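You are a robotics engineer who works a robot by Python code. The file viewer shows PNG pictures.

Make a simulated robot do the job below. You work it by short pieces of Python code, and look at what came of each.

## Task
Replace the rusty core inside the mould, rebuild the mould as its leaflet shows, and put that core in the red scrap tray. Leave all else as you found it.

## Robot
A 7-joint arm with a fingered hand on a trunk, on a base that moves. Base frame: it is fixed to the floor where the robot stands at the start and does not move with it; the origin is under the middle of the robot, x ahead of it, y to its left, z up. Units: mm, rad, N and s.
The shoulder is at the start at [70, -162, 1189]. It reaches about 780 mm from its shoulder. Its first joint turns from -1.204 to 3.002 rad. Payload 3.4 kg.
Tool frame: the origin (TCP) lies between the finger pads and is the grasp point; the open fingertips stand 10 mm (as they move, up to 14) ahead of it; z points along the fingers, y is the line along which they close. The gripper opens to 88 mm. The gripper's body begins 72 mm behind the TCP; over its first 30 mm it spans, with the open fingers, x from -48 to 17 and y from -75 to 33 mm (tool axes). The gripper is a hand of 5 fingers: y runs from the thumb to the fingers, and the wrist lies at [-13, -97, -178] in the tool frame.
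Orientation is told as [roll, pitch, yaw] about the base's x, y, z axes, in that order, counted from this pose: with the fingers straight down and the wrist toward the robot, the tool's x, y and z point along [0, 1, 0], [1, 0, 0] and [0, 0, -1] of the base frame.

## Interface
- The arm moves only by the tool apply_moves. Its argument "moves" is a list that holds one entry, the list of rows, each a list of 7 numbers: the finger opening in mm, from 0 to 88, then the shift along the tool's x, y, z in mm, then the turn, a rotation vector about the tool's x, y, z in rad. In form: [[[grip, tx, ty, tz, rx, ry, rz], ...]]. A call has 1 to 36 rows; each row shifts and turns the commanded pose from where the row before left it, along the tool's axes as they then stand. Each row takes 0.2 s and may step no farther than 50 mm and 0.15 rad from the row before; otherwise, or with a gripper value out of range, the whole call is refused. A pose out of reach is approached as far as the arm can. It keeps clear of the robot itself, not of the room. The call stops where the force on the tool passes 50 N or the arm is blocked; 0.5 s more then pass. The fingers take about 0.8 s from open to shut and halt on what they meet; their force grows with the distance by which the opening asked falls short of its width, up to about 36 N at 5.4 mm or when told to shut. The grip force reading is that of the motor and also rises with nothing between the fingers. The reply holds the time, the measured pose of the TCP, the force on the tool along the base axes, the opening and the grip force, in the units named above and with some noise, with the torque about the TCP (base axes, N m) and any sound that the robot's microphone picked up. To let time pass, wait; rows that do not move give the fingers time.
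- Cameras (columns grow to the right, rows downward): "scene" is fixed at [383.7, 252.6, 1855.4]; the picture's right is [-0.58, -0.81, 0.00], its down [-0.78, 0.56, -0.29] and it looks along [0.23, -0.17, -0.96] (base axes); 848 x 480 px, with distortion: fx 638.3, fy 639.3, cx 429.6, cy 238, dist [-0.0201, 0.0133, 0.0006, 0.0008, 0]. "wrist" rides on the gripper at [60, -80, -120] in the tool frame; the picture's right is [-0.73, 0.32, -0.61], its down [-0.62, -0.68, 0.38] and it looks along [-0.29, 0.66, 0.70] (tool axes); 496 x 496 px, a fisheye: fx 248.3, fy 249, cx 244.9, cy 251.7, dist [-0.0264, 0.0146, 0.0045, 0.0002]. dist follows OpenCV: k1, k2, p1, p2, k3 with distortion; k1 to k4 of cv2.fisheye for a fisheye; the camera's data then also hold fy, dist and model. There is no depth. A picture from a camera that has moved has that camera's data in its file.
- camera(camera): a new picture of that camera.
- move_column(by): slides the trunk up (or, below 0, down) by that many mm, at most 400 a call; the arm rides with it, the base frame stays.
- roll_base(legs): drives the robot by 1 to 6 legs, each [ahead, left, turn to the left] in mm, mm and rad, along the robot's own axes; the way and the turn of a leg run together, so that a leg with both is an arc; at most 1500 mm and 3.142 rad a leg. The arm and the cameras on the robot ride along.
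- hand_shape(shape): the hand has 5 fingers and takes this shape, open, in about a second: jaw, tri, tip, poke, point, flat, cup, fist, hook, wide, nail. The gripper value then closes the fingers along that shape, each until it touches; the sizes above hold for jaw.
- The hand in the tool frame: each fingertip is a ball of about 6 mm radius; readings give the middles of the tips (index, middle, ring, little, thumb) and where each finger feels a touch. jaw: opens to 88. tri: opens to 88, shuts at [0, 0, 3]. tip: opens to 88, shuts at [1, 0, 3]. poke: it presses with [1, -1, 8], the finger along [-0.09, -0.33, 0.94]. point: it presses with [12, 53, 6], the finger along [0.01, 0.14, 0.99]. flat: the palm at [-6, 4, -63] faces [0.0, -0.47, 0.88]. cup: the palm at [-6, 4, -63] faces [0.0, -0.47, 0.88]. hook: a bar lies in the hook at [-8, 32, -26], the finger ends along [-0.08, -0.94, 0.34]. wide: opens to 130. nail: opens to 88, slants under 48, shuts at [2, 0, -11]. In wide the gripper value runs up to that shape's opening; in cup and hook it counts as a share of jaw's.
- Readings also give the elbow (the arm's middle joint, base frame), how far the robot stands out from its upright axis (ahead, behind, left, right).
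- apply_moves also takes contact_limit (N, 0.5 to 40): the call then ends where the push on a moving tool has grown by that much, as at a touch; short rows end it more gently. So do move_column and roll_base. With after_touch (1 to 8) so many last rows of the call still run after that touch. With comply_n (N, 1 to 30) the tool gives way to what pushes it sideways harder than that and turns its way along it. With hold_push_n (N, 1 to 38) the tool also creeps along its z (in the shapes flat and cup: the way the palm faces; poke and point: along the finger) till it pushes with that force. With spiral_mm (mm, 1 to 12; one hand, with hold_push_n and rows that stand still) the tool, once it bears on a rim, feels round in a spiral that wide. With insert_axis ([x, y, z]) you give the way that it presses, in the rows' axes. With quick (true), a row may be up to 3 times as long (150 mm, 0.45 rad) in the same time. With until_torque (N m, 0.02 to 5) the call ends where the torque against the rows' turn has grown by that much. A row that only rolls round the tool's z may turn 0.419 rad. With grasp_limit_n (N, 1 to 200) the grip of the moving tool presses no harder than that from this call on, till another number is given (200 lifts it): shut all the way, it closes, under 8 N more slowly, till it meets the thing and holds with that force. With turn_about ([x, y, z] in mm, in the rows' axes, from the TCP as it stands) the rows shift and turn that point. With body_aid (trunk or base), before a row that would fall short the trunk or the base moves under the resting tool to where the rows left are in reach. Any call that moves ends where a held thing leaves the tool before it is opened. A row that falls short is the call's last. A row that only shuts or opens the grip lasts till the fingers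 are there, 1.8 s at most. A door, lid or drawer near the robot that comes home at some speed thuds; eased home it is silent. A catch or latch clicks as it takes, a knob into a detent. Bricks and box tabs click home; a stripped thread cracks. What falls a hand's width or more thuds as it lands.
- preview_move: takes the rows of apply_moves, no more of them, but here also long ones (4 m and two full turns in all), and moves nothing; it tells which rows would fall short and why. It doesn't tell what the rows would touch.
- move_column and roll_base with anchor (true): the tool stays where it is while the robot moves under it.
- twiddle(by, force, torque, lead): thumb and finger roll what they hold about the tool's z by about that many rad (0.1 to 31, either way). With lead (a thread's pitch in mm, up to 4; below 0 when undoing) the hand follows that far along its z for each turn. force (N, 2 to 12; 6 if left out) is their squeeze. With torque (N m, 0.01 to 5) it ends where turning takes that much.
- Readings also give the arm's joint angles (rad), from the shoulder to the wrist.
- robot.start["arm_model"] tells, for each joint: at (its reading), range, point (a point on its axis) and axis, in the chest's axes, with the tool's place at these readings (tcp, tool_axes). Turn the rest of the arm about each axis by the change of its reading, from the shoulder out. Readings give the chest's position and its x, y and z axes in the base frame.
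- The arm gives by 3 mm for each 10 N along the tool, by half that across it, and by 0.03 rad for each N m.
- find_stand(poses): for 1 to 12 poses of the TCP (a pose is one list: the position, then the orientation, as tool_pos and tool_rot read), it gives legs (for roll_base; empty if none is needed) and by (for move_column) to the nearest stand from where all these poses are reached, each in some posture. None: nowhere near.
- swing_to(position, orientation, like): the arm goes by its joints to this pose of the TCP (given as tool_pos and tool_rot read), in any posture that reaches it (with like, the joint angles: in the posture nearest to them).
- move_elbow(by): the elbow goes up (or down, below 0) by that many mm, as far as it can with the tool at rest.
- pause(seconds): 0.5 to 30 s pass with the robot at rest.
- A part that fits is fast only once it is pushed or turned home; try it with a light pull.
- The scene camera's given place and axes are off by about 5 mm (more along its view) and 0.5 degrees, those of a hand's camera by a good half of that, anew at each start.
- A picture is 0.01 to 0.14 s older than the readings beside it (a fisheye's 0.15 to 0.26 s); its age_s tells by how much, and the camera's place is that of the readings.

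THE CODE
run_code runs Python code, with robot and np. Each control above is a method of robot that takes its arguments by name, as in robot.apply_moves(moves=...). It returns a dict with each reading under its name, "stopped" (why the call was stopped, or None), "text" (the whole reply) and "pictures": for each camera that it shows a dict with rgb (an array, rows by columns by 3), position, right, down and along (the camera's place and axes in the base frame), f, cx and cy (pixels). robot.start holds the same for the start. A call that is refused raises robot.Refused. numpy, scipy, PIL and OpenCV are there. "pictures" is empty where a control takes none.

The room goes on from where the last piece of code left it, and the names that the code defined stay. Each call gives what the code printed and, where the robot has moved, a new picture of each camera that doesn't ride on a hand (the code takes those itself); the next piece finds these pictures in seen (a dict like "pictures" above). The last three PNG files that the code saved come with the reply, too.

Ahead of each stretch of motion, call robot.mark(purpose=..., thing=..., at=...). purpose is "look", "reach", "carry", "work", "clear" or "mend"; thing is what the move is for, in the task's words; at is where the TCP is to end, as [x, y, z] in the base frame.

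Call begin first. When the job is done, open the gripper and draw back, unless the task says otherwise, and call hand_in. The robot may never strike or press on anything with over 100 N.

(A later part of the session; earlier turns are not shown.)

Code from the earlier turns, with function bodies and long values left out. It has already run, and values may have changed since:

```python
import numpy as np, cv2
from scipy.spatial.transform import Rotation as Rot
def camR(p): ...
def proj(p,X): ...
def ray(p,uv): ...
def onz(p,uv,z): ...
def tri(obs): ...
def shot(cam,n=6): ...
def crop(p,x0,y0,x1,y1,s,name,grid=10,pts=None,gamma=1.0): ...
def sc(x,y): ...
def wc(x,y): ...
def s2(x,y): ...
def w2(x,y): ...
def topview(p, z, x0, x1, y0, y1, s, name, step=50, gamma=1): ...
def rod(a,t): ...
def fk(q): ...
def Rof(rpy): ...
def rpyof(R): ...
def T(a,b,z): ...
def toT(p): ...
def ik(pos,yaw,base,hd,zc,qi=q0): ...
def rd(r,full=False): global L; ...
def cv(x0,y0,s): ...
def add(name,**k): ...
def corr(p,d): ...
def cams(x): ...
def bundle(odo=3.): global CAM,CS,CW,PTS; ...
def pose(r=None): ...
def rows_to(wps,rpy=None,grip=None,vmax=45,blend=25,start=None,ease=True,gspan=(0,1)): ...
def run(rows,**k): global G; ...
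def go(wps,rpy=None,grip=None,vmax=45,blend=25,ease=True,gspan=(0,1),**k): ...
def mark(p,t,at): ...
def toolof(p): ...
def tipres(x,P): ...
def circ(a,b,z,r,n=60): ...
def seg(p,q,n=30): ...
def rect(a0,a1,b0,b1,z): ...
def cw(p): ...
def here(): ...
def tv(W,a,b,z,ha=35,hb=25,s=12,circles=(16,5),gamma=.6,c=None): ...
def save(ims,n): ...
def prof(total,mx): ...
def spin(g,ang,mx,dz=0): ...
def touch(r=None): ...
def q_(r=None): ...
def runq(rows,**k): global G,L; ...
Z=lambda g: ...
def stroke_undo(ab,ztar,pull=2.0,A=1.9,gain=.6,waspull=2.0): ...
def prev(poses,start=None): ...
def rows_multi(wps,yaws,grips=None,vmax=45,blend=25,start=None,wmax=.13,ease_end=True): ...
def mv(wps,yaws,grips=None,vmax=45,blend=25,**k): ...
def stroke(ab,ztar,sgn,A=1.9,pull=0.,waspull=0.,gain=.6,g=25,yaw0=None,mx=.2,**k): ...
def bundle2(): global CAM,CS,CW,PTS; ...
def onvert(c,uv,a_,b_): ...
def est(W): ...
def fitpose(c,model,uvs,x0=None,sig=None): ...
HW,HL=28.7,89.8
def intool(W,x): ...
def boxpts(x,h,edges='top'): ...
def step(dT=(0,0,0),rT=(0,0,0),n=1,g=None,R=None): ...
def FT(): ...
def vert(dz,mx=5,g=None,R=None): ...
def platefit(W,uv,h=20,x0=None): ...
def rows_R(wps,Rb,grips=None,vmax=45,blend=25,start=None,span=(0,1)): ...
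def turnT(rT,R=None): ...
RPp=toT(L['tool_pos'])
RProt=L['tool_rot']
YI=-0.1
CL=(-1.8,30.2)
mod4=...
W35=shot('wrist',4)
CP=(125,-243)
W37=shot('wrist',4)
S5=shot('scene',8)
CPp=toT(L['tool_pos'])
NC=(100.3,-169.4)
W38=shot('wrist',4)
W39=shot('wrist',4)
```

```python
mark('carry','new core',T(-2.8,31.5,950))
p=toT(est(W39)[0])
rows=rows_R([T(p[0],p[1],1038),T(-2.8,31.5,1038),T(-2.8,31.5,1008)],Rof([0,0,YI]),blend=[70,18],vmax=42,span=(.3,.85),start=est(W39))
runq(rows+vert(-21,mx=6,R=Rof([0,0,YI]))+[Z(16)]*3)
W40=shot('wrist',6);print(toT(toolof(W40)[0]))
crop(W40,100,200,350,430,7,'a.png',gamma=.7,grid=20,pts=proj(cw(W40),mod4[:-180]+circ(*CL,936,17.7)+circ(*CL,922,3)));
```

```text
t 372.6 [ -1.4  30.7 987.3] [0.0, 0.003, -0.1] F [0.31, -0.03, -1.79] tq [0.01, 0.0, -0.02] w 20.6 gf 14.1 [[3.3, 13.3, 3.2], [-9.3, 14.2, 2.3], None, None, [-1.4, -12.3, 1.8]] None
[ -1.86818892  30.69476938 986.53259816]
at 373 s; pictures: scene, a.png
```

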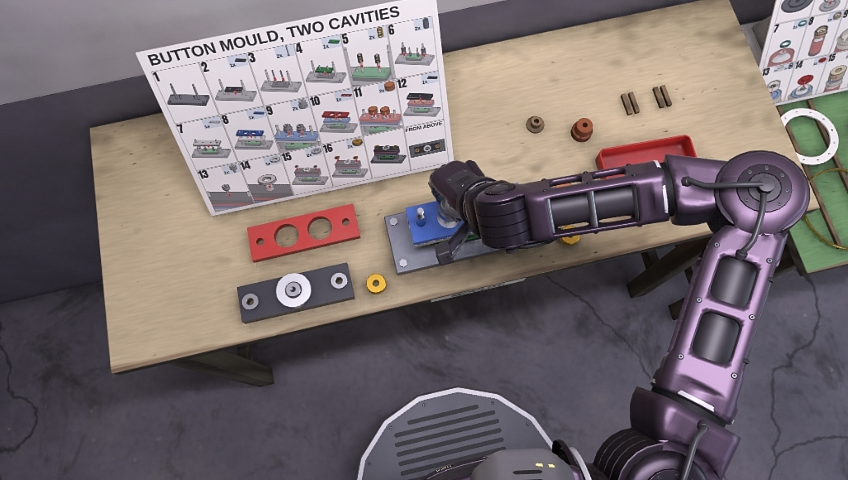

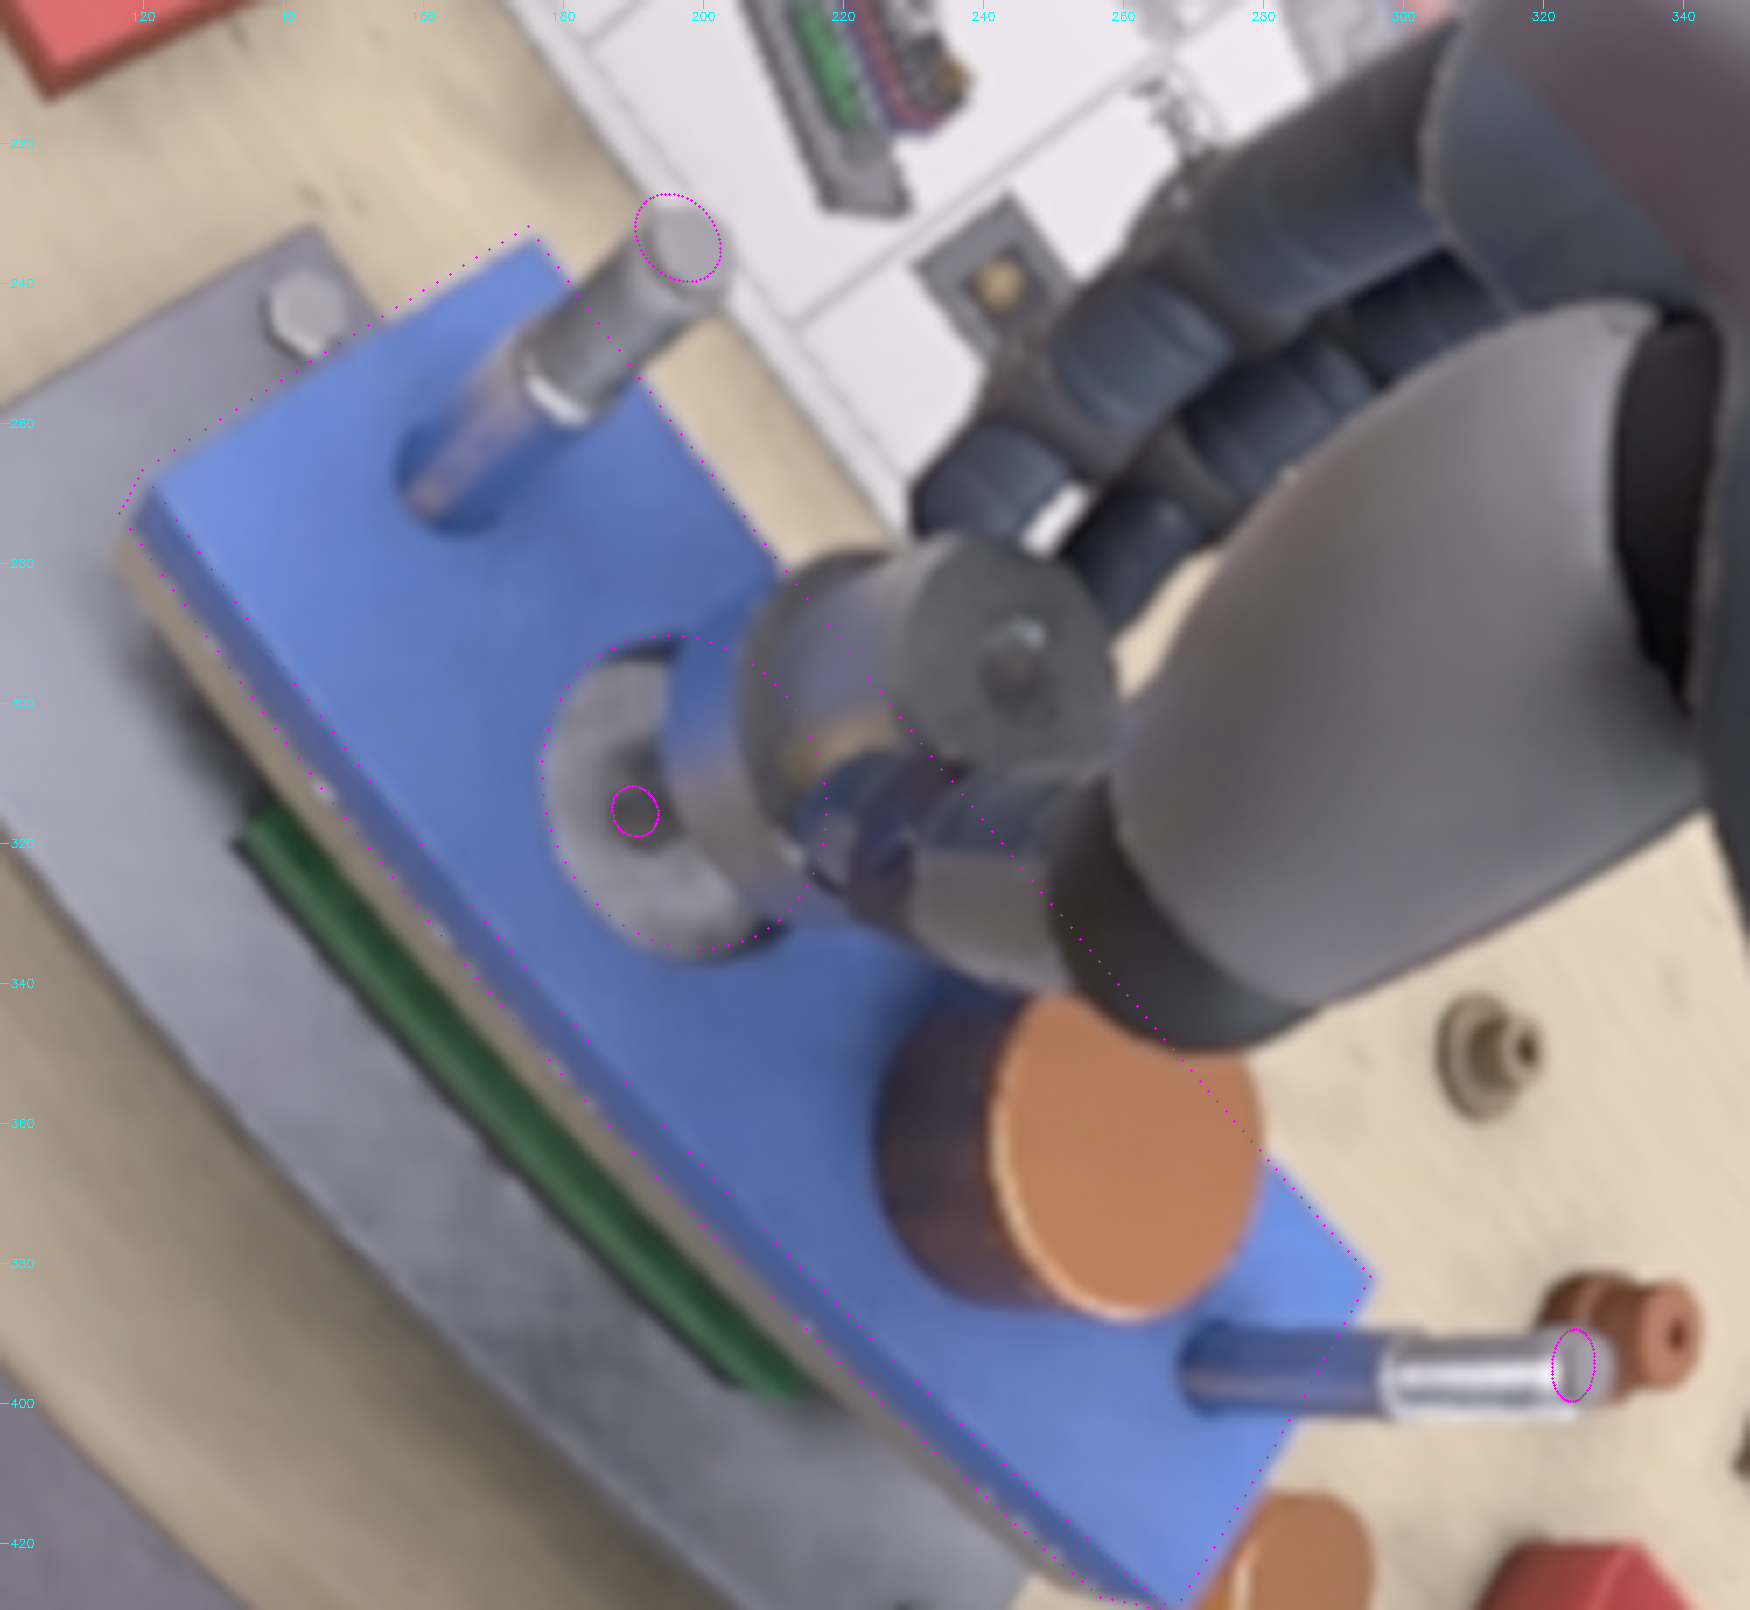

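```python
a=cv(100,200,7)
# mould offset in this picture from blue corners and stud tops
mdl=[(HW,HL,0),(-HW,HL,0),(HW,-HL,0),(0.3,72.3,56.8),(0,-72,56.8)]
x,sd,e=fitpose(cw(W40),mdl,[a(535,235),a(152,487),a(1379,1278),a(685,245),a(1583,1368)],[-1.9,2.3,936,0,0,-.003],[3,3,3,.003,.003,.003]);print(x.round(3),e.tolist())
seat=x[:3]+Rot.from_rotvec(x[3:]).apply([0.1,28,0]);print('seat',seat)
pt=toT(toolof(W40)[0])
print('core top',toT(onz(cw(W40),a(1012,663),pt[2]+4.5)))
ims=[tv(W40,seat[0],seat[1],z,ha=25,hb=25,circles=c) for z,c in [(x[2],(17.7,)),(pt[2]+4.5,(13,4)),(pt[2]-27.5,(17,))]]
save(ims,'a.png')
save([tv(W39,100.3,-169.4,z,ha=25,hb=25,circles=c) for z,c in [(874.3,(13,4)),(856.3,(17,)),(842.3,(17,))]],'b.png')
```

```text
[ -1.547   1.    936.052  -0.004  -0.001  -0.   ] [[-0.2, 0.1], [-0.2, -0.6], [0.0, 0.1], [0.4, 0.4], [-0.1, 0.1]]
seat [ -1.4440015   28.99933746 935.94138151]
core top [  0.62921373  28.96277882 991.03259816]
at 373 s; pictures: a.png, b.png
```

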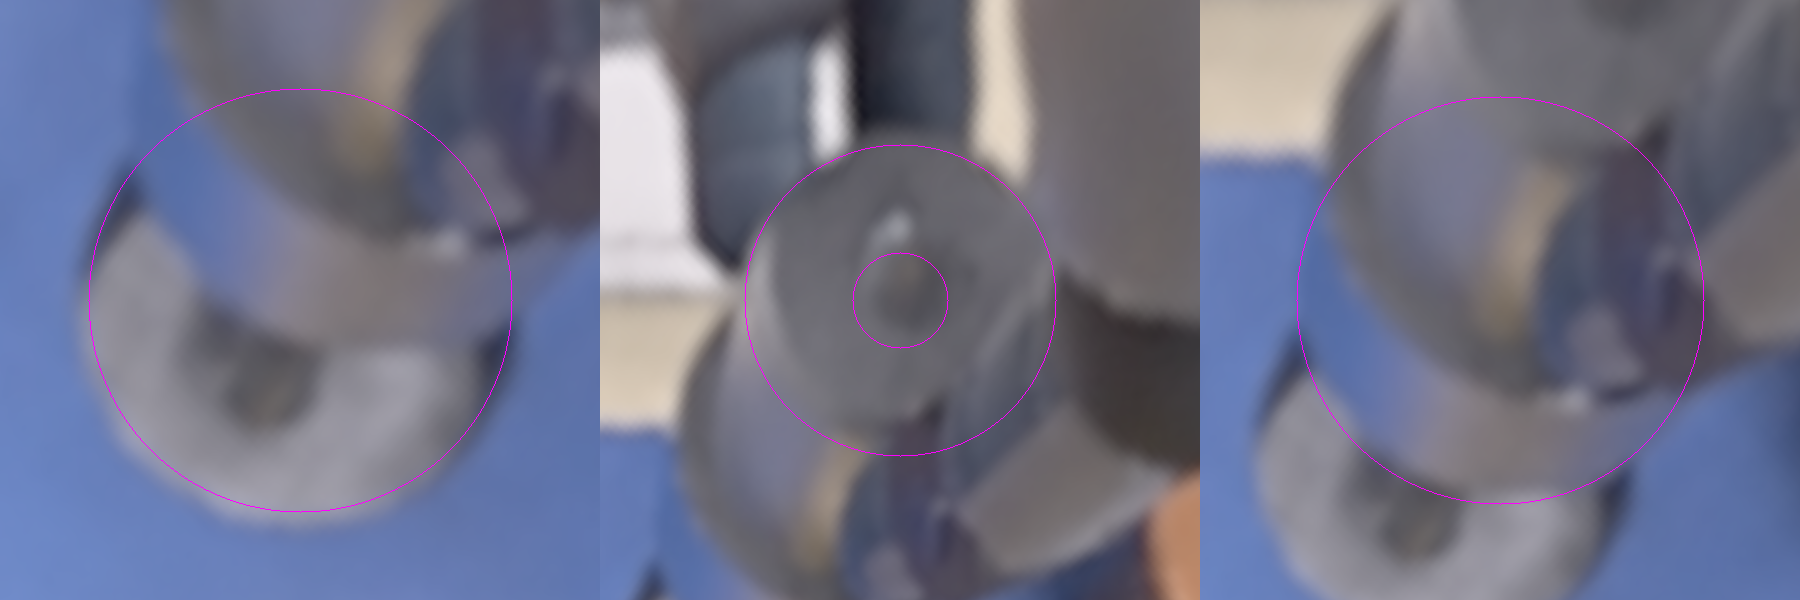

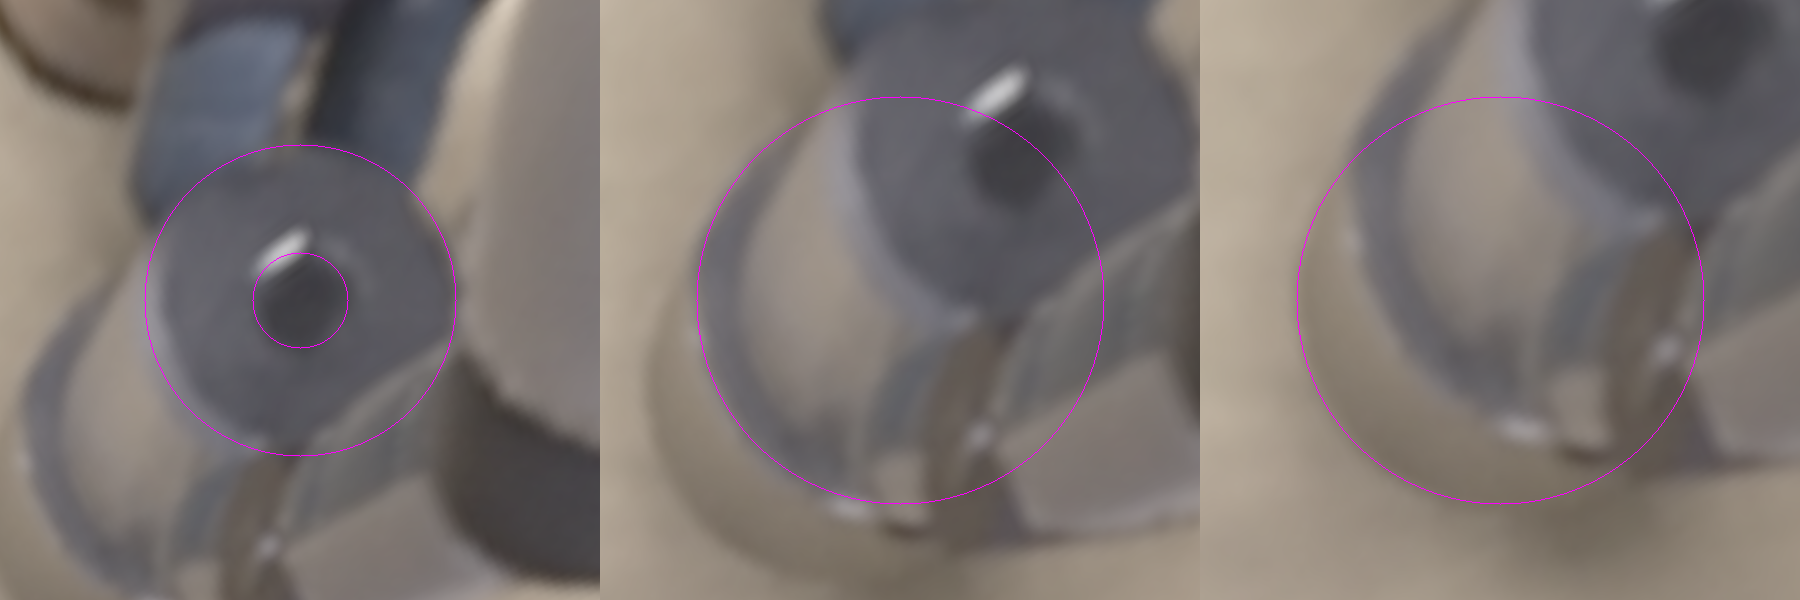

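```python
runq(step((-1.6,0.1,-1.5))+step((0,0,-40),n=13),contact_limit=4);FT()
W41=shot('wrist',4);print(toT(toolof(W41)[0]))
save([crop(W41,150,200,330,390,5,None,gamma=.7,grid=20),crop(W35,150,200,330,390,5,None,gamma=.7,grid=20)],'a.png')
```

```text
t 376.1 [ -1.1  31.5 950.1] [0.001, 0.002, -0.099] F [0.7, 1.5, 0.1] tq [0.02, -0.02, -0.02] w 20.3 gf 14.4 [[2.9, 13.1, 3.3], [-8.0, 12.5, 2.0], None, None, [-0.6, -12.9, 1.6]] stopped in row 14: the force on the tool changed by as much as was asked; the commanded pose now lies on the row's line, as far along as the tool got
   F(e1,e2,z) [0.1 1.7 0.1] T [ 0.03 -0.01 -0.02]
[ -3.07389666  32.5697172  949.80086295]
at 376 s; pictures: scene, a.png
```

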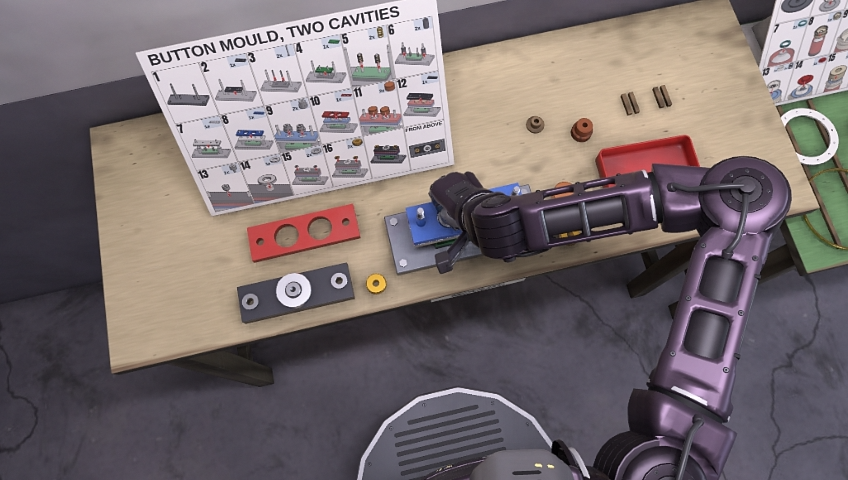

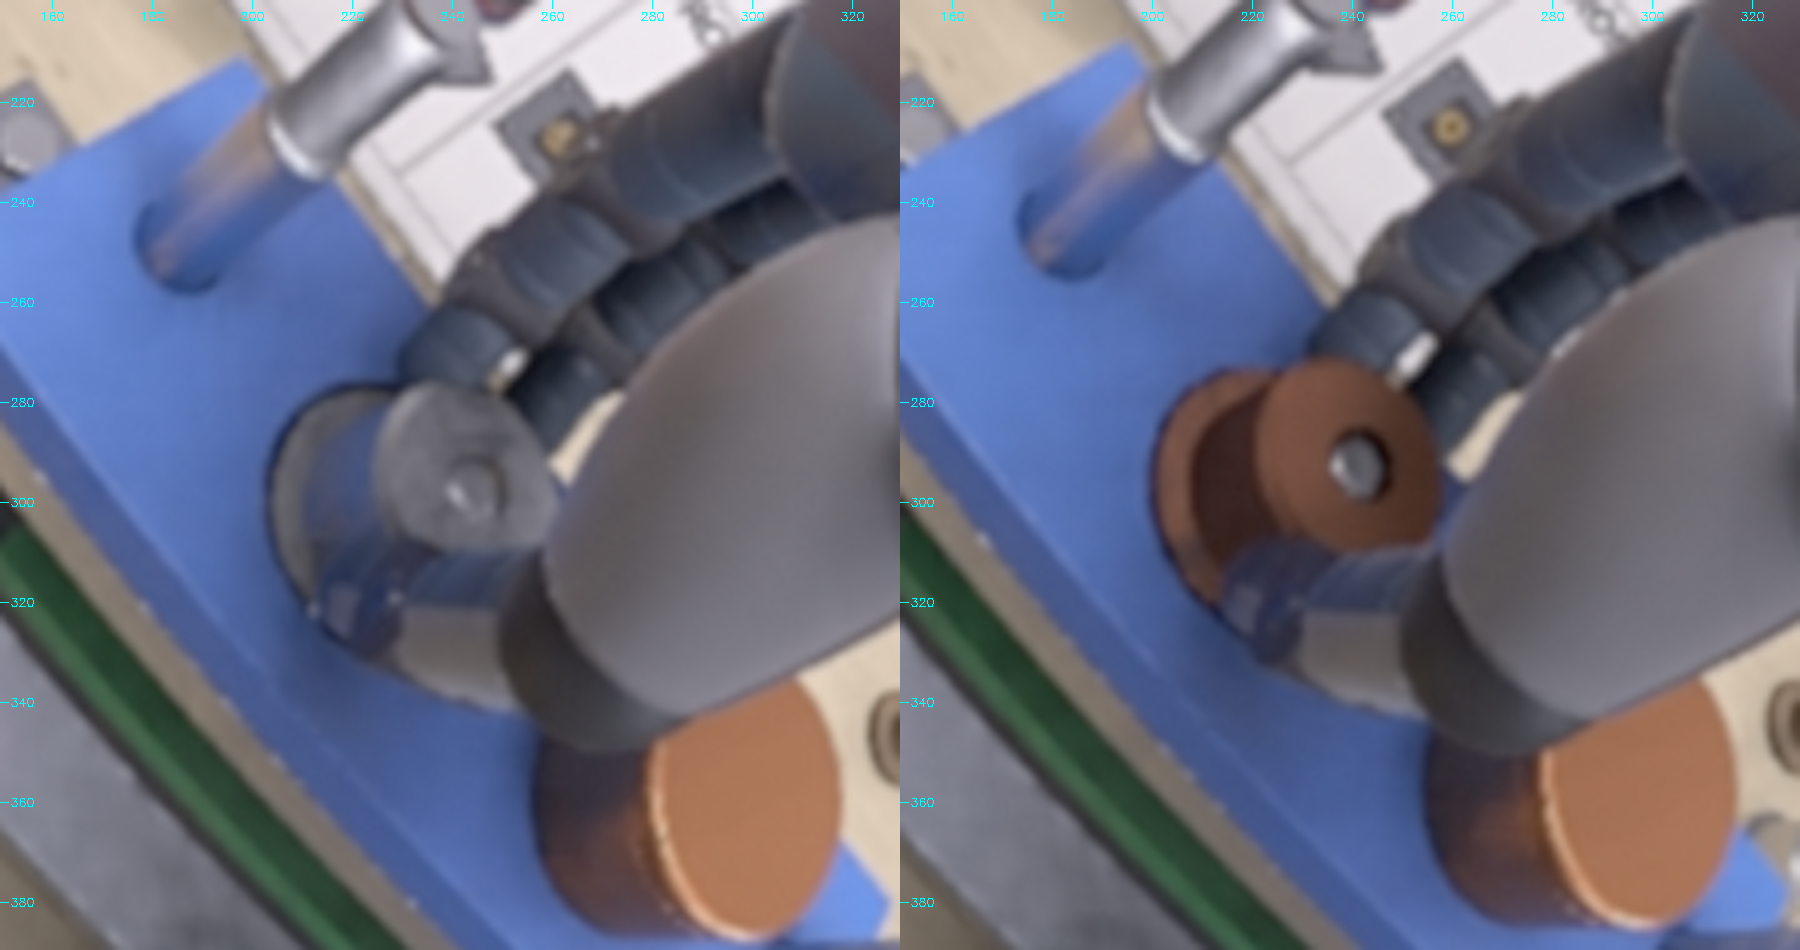

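```python
p=toT(est(W41)[0])
mark('clear','new core',T(p[0],p[1],985))
runq(step((0,0,-0.4),g=40)+[Z(40)])
mark('reach','red plate of the mould',T(RPp[0],RPp[1],853.5))
rows=rows_R([T(p[0],p[1],1025),T(RPp[0],RPp[1],1025),T(RPp[0],RPp[1],895)],Rof([0,0,RProt[2]]),grips=[42,74,74],blend=[25,80],vmax=45,span=(.2,.7),start=est(W41))
runq(rows+vert(-18,mx=7,g=74,R=Rof([0,0,RProt[2]]))+[Z(74)]*2)
W42=shot('wrist',4);print(toT(toolof(W42)[0]))
S6=shot('scene',6)
crop(W42,40,150,350,430,5,'a.png',gamma=.7,grid=20,pts=proj(cw(W42),boxpts(np.array([54,262,856,0,0,0]),14)))
crop(S6,375,165,555,285,8,'b.png');
```

```text
t 378.0 [ -3.   30.7 948.9] [0.0, 0.003, -0.101] F [-0.8, -0.3, 0.0] tq [-0.02, 0.01, 0.01] w 39.9 gf 0.0 None None
t 381.6 [ 54.5 261.  875.6] [-0.003, 0.007, -0.38] F [0.28, -0.02, 0.3] tq [0.01, -0.01, 0.0] w 74.8 gf 0.1 None None
[ 52.94647202 260.43179325 875.70632434]
at 382 s; pictures: scene, a.png, b.png
```

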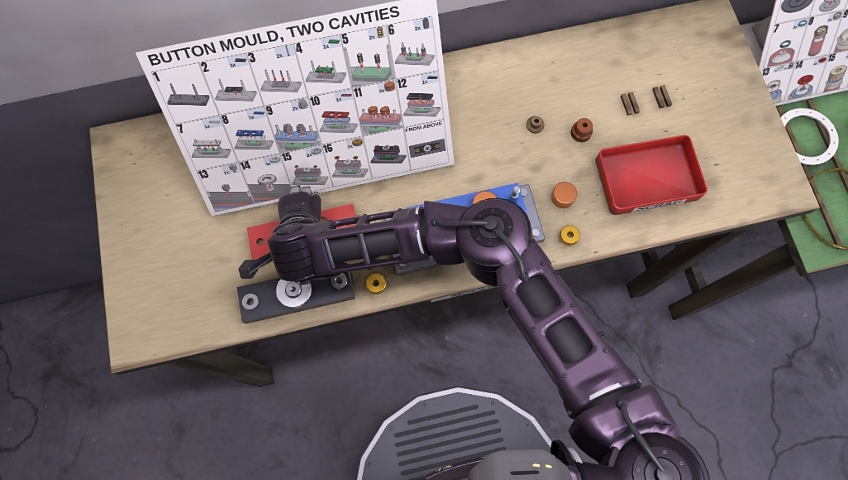

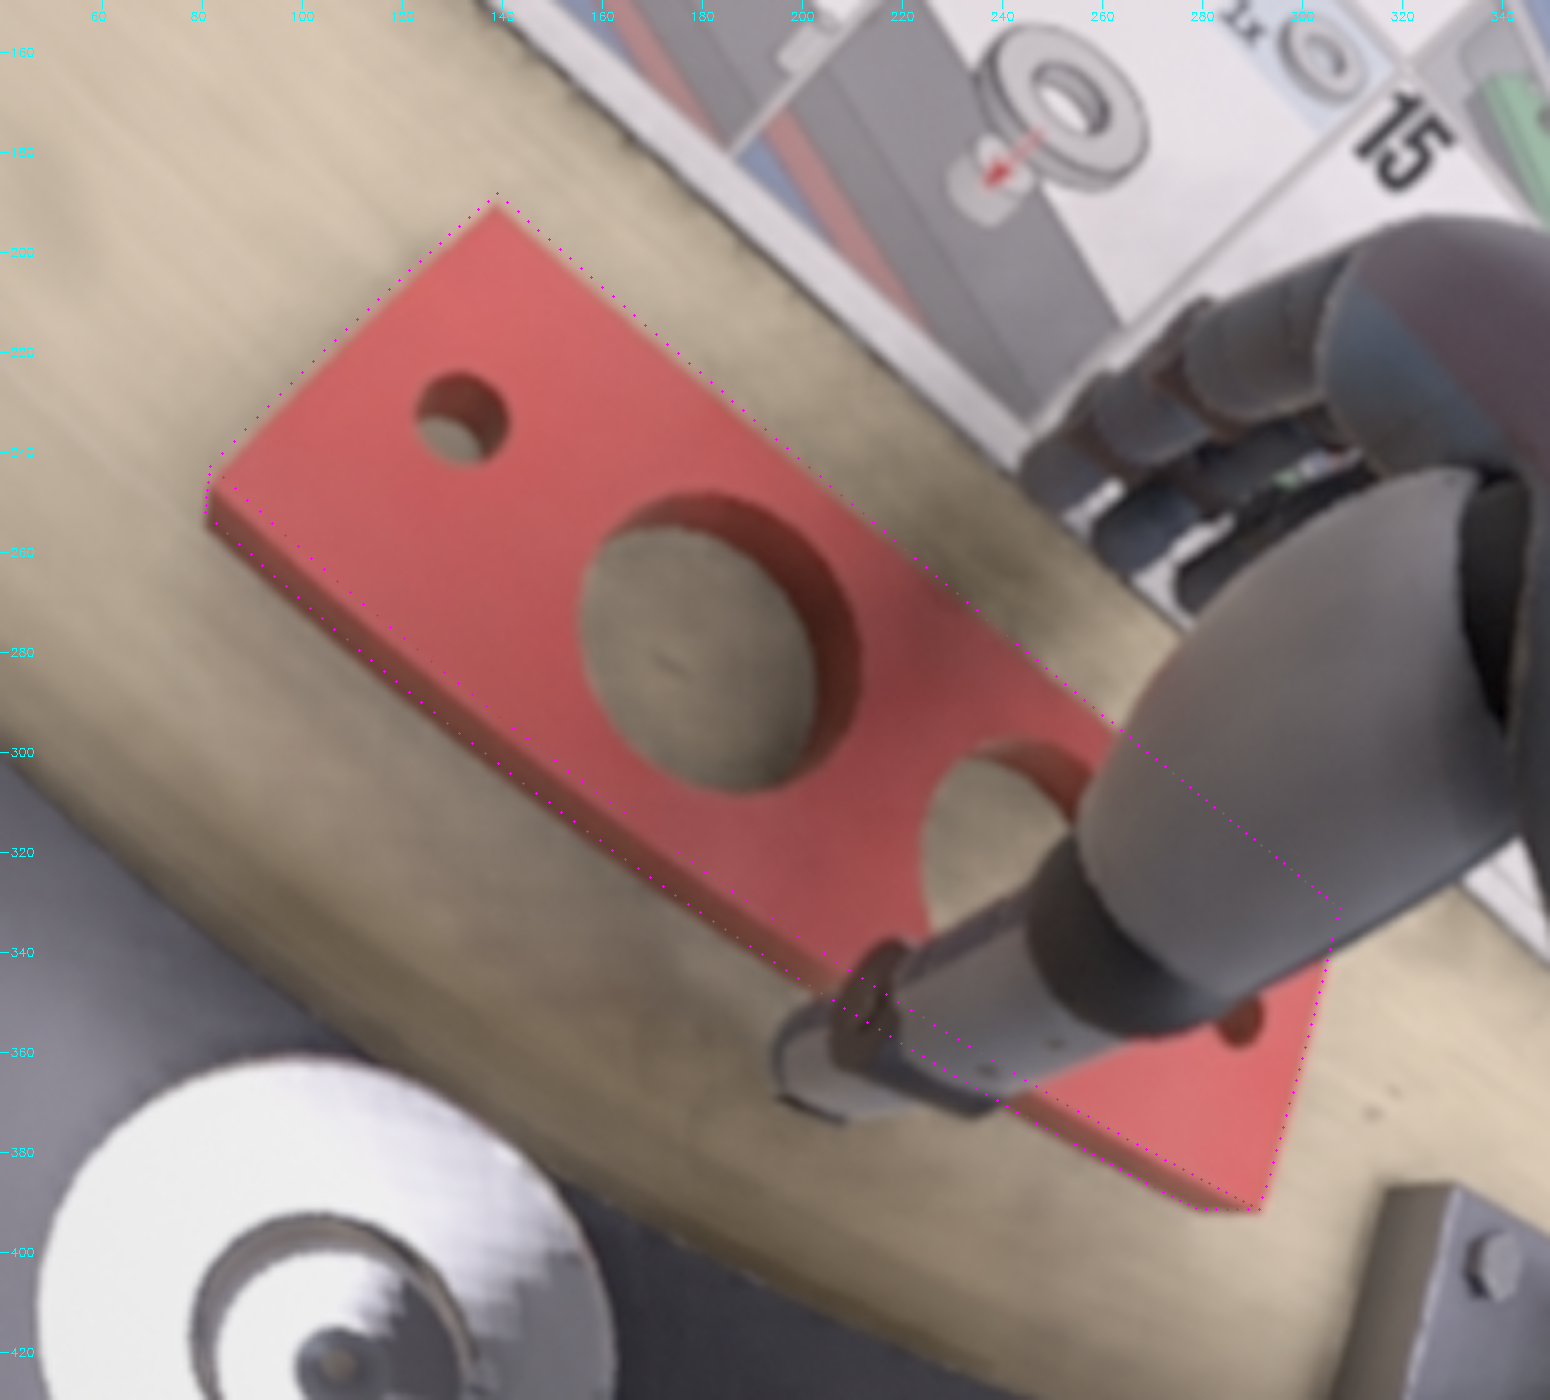

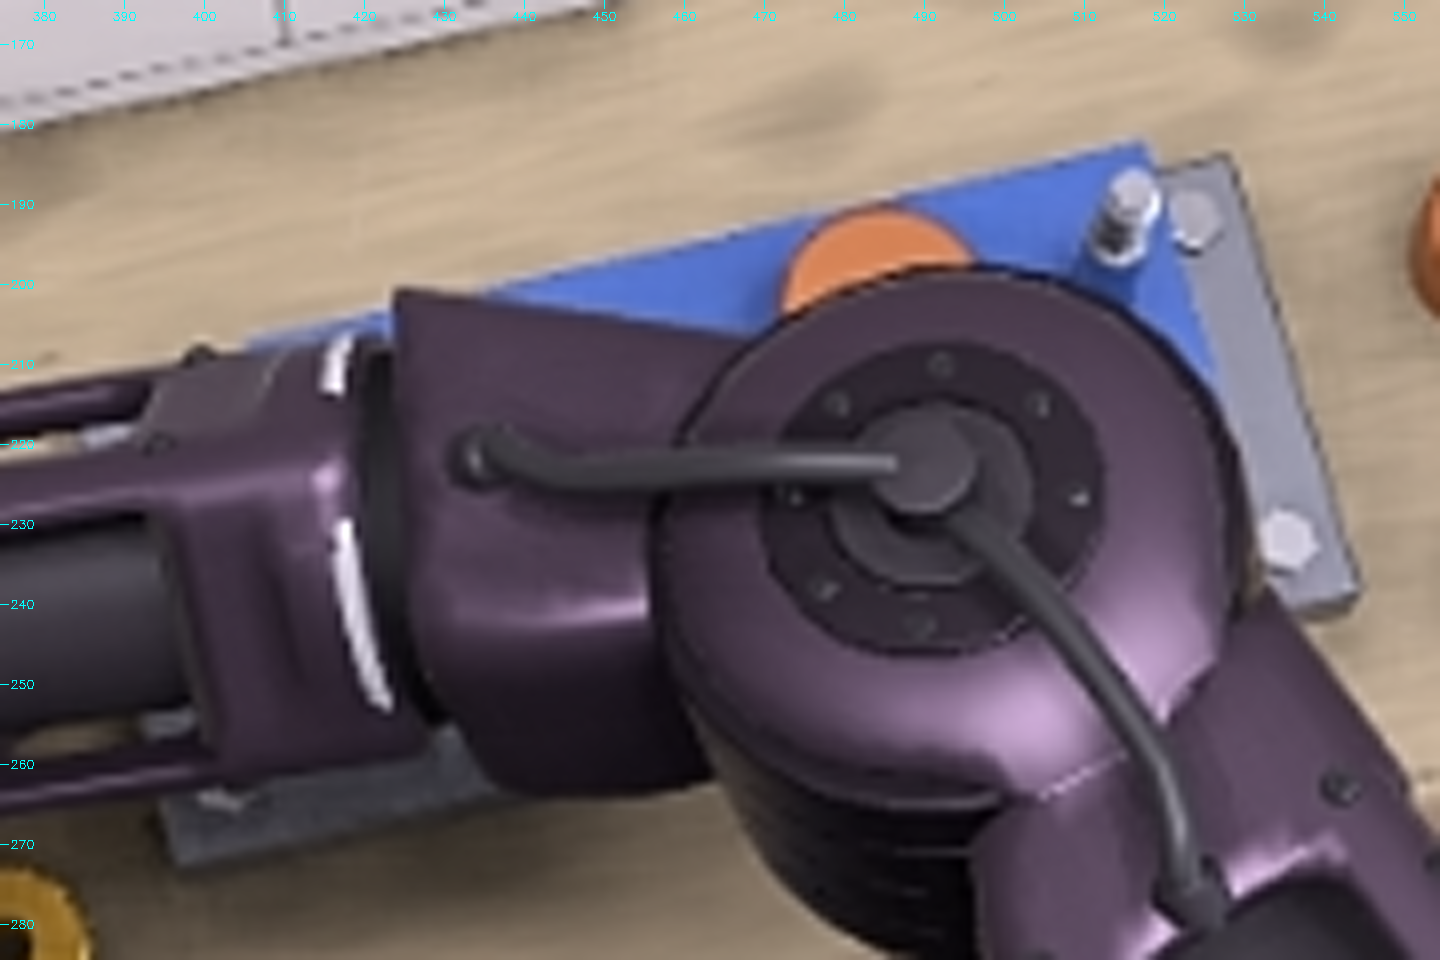

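```python
a=cv(40,150,5)
x,sd,e=fitpose(cw(W42),[(HW,HL,0),(-HW,HL,0),(-HW,-HL,0)],[a(497,205),a(209,486),a(1262,1213)],[54,262,855,0,0,0],[20,20,20,.002,.002,.1]);print(x.round(3),e.tolist(),intool(W42,x))
d=intool(W42,x);R=pose()[1]
sh=toT(T(0,0,0)+R@np.array([d[0]+0.3,d[1]-0.8,0]))
print(sh)
runq(step((sh[0],sh[1],-5),g=72)+vert(-16.5,mx=7,g=70)+[Z(41),Z(41)],grasp_limit_n=200);FT()
W43=shot('wrist',4);print(toT(toolof(W43)[0]))
crop(W43,60,140,360,430,5,'a.png',gamma=.7,grid=20);
```

```text
[ 53.125 260.763 855.574   0.001  -0.      0.008] [[-0.4, 0.1], [0.3, -0.2], [0.1, 0.1]] [ 0.36  0.26 20.13]
[-0.54853472  0.65292145  0.00180002]
t 384.3 [ 54.7 262.3 855.1] [-0.003, 0.007, -0.38] F [-0.29, -0.36, -0.19] tq [0.04, 0.06, 0.02] w 41.4 gf 18.5 [[4.3, 29.4, 2.8], [-9.6, 29.6, 2.8], [-22.8, 28.6, 0.8], None, [1.3, -28.0, 3.2]] None
   F(e1,e2,z) [-0.1 -0.4 -0.2] T [0.01 0.07 0.02]
[ 53.72095549 261.9352024  854.32217492]
at 384 s; pictures: scene, a.png
```

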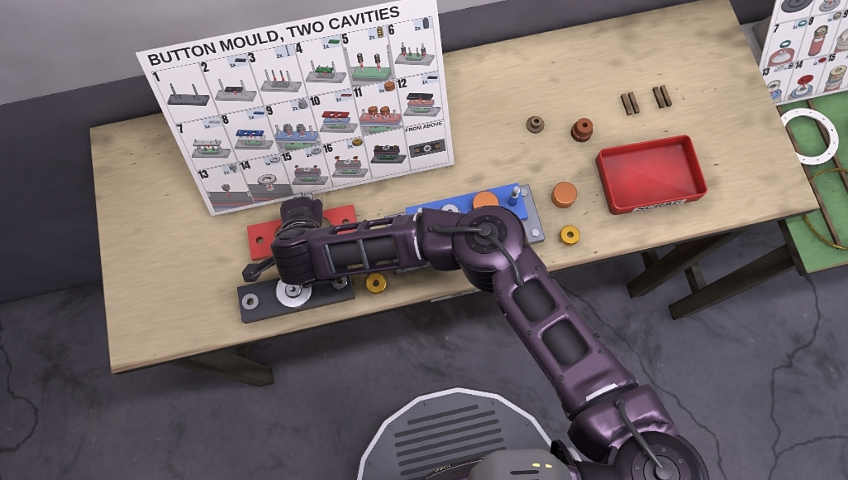

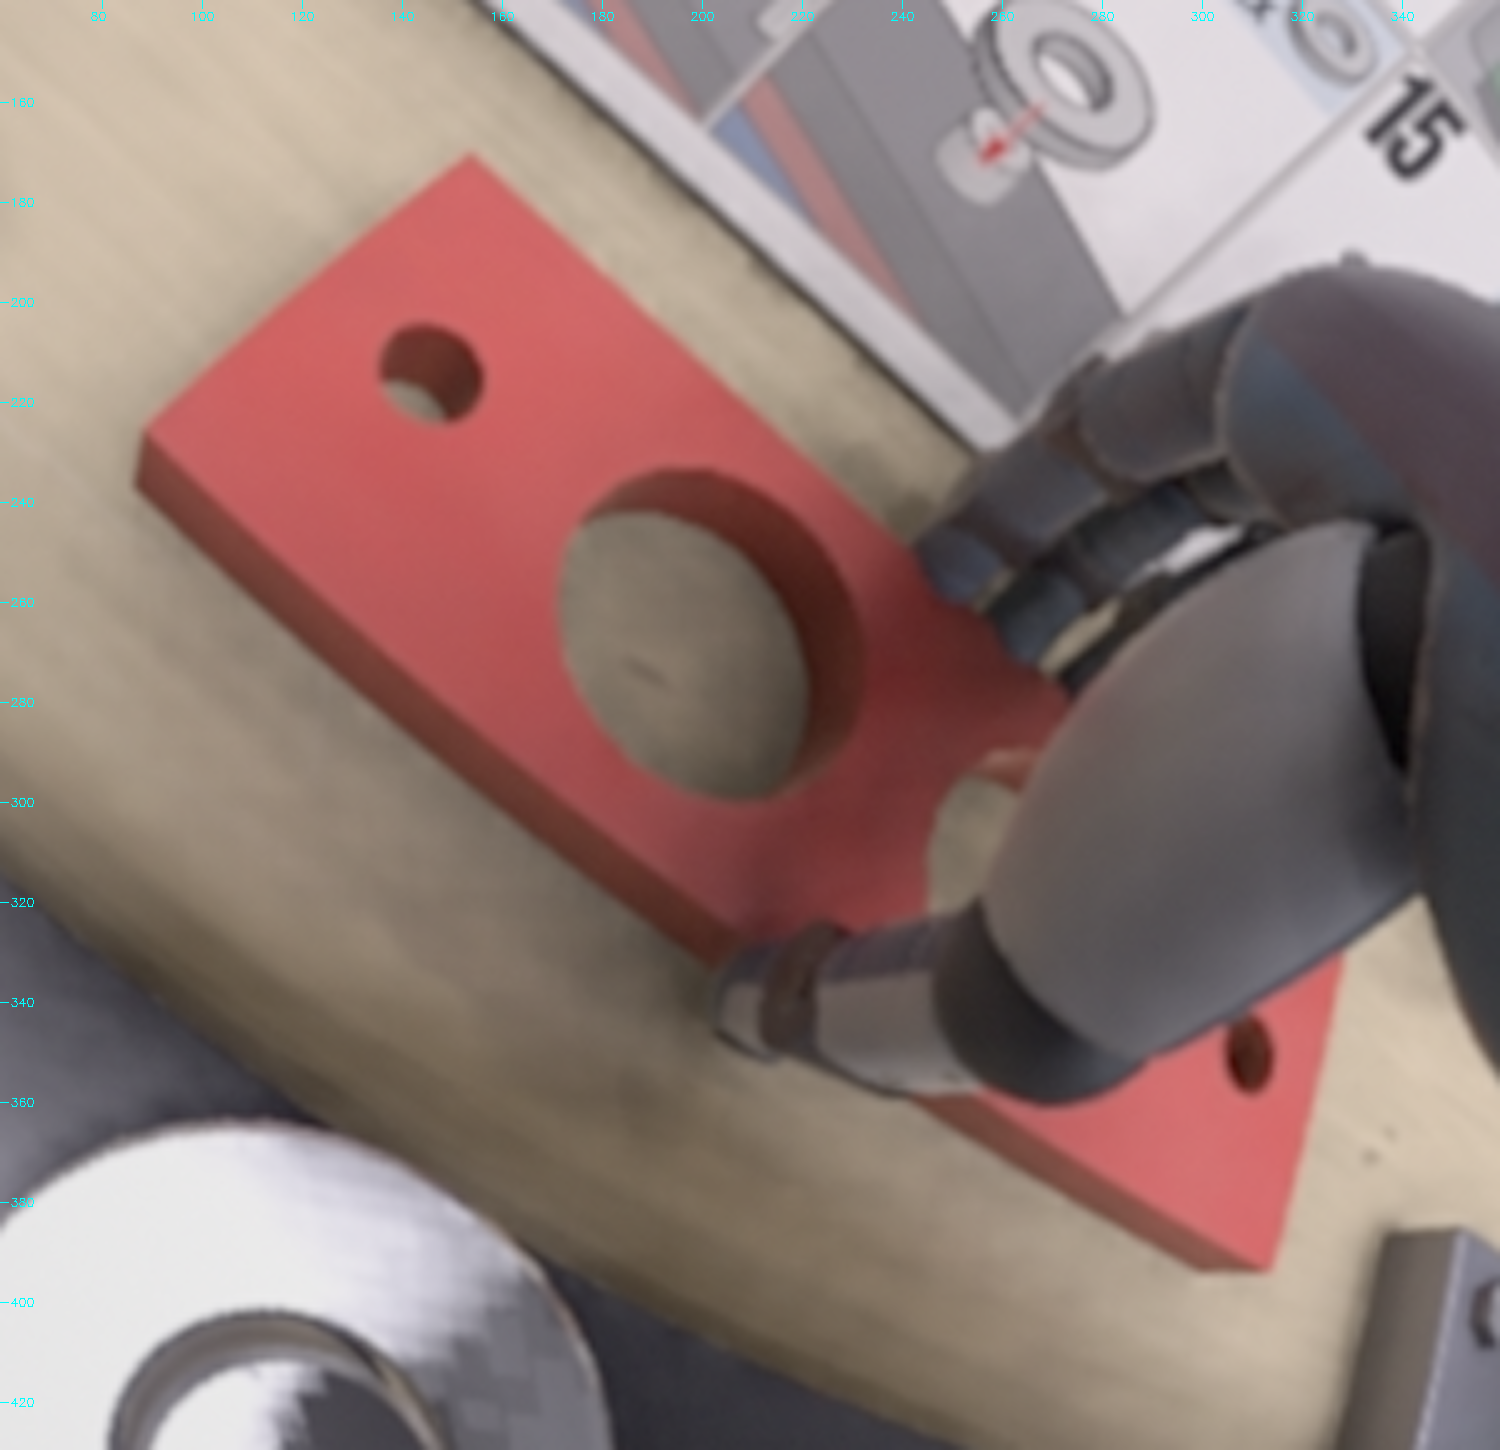

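```python
mark('carry','red plate of the mould',T(-2.3,3.3,948))
p=toT(est(W43)[0]);Rg=Rof([0,0,-0.386])
rows=rows_R([T(p[0],p[1],1042),T(-2.3,3.3,1042),T(-2.3,3.3,1024)],Rg,blend=[70,12],vmax=40,span=(.3,.8),start=est(W43))
runq(rows+vert(-12,mx=5,R=Rg)+[Z(41)]*3);FT()
W44=shot('wrist',6);print(toT(toolof(W44)[0]))
crop(W44,50,150,350,430,6,'a.png',gamma=.7,grid=20);
```

```text
t 388.9 [  -3.4    3.9 1013. ] [0.001, -0.003, -0.391] F [-0.04, -0.11, -2.91] tq [-0.08, 0.01, 0.0] w 45.9 gf 35.8 [[5.1, 29.6, 3.2], [-9.5, 29.1, 4.6], [-22.5, 29.2, 2.2], None, [0.9, -27.9, 2.1]] None
   F(e1,e2,z) [ 0.  -0.1 -2.9] T [-0.08 -0.02  0.  ]
[  -2.77705302    3.48396738 1012.73094415]
at 389 s; pictures: scene, a.png
```

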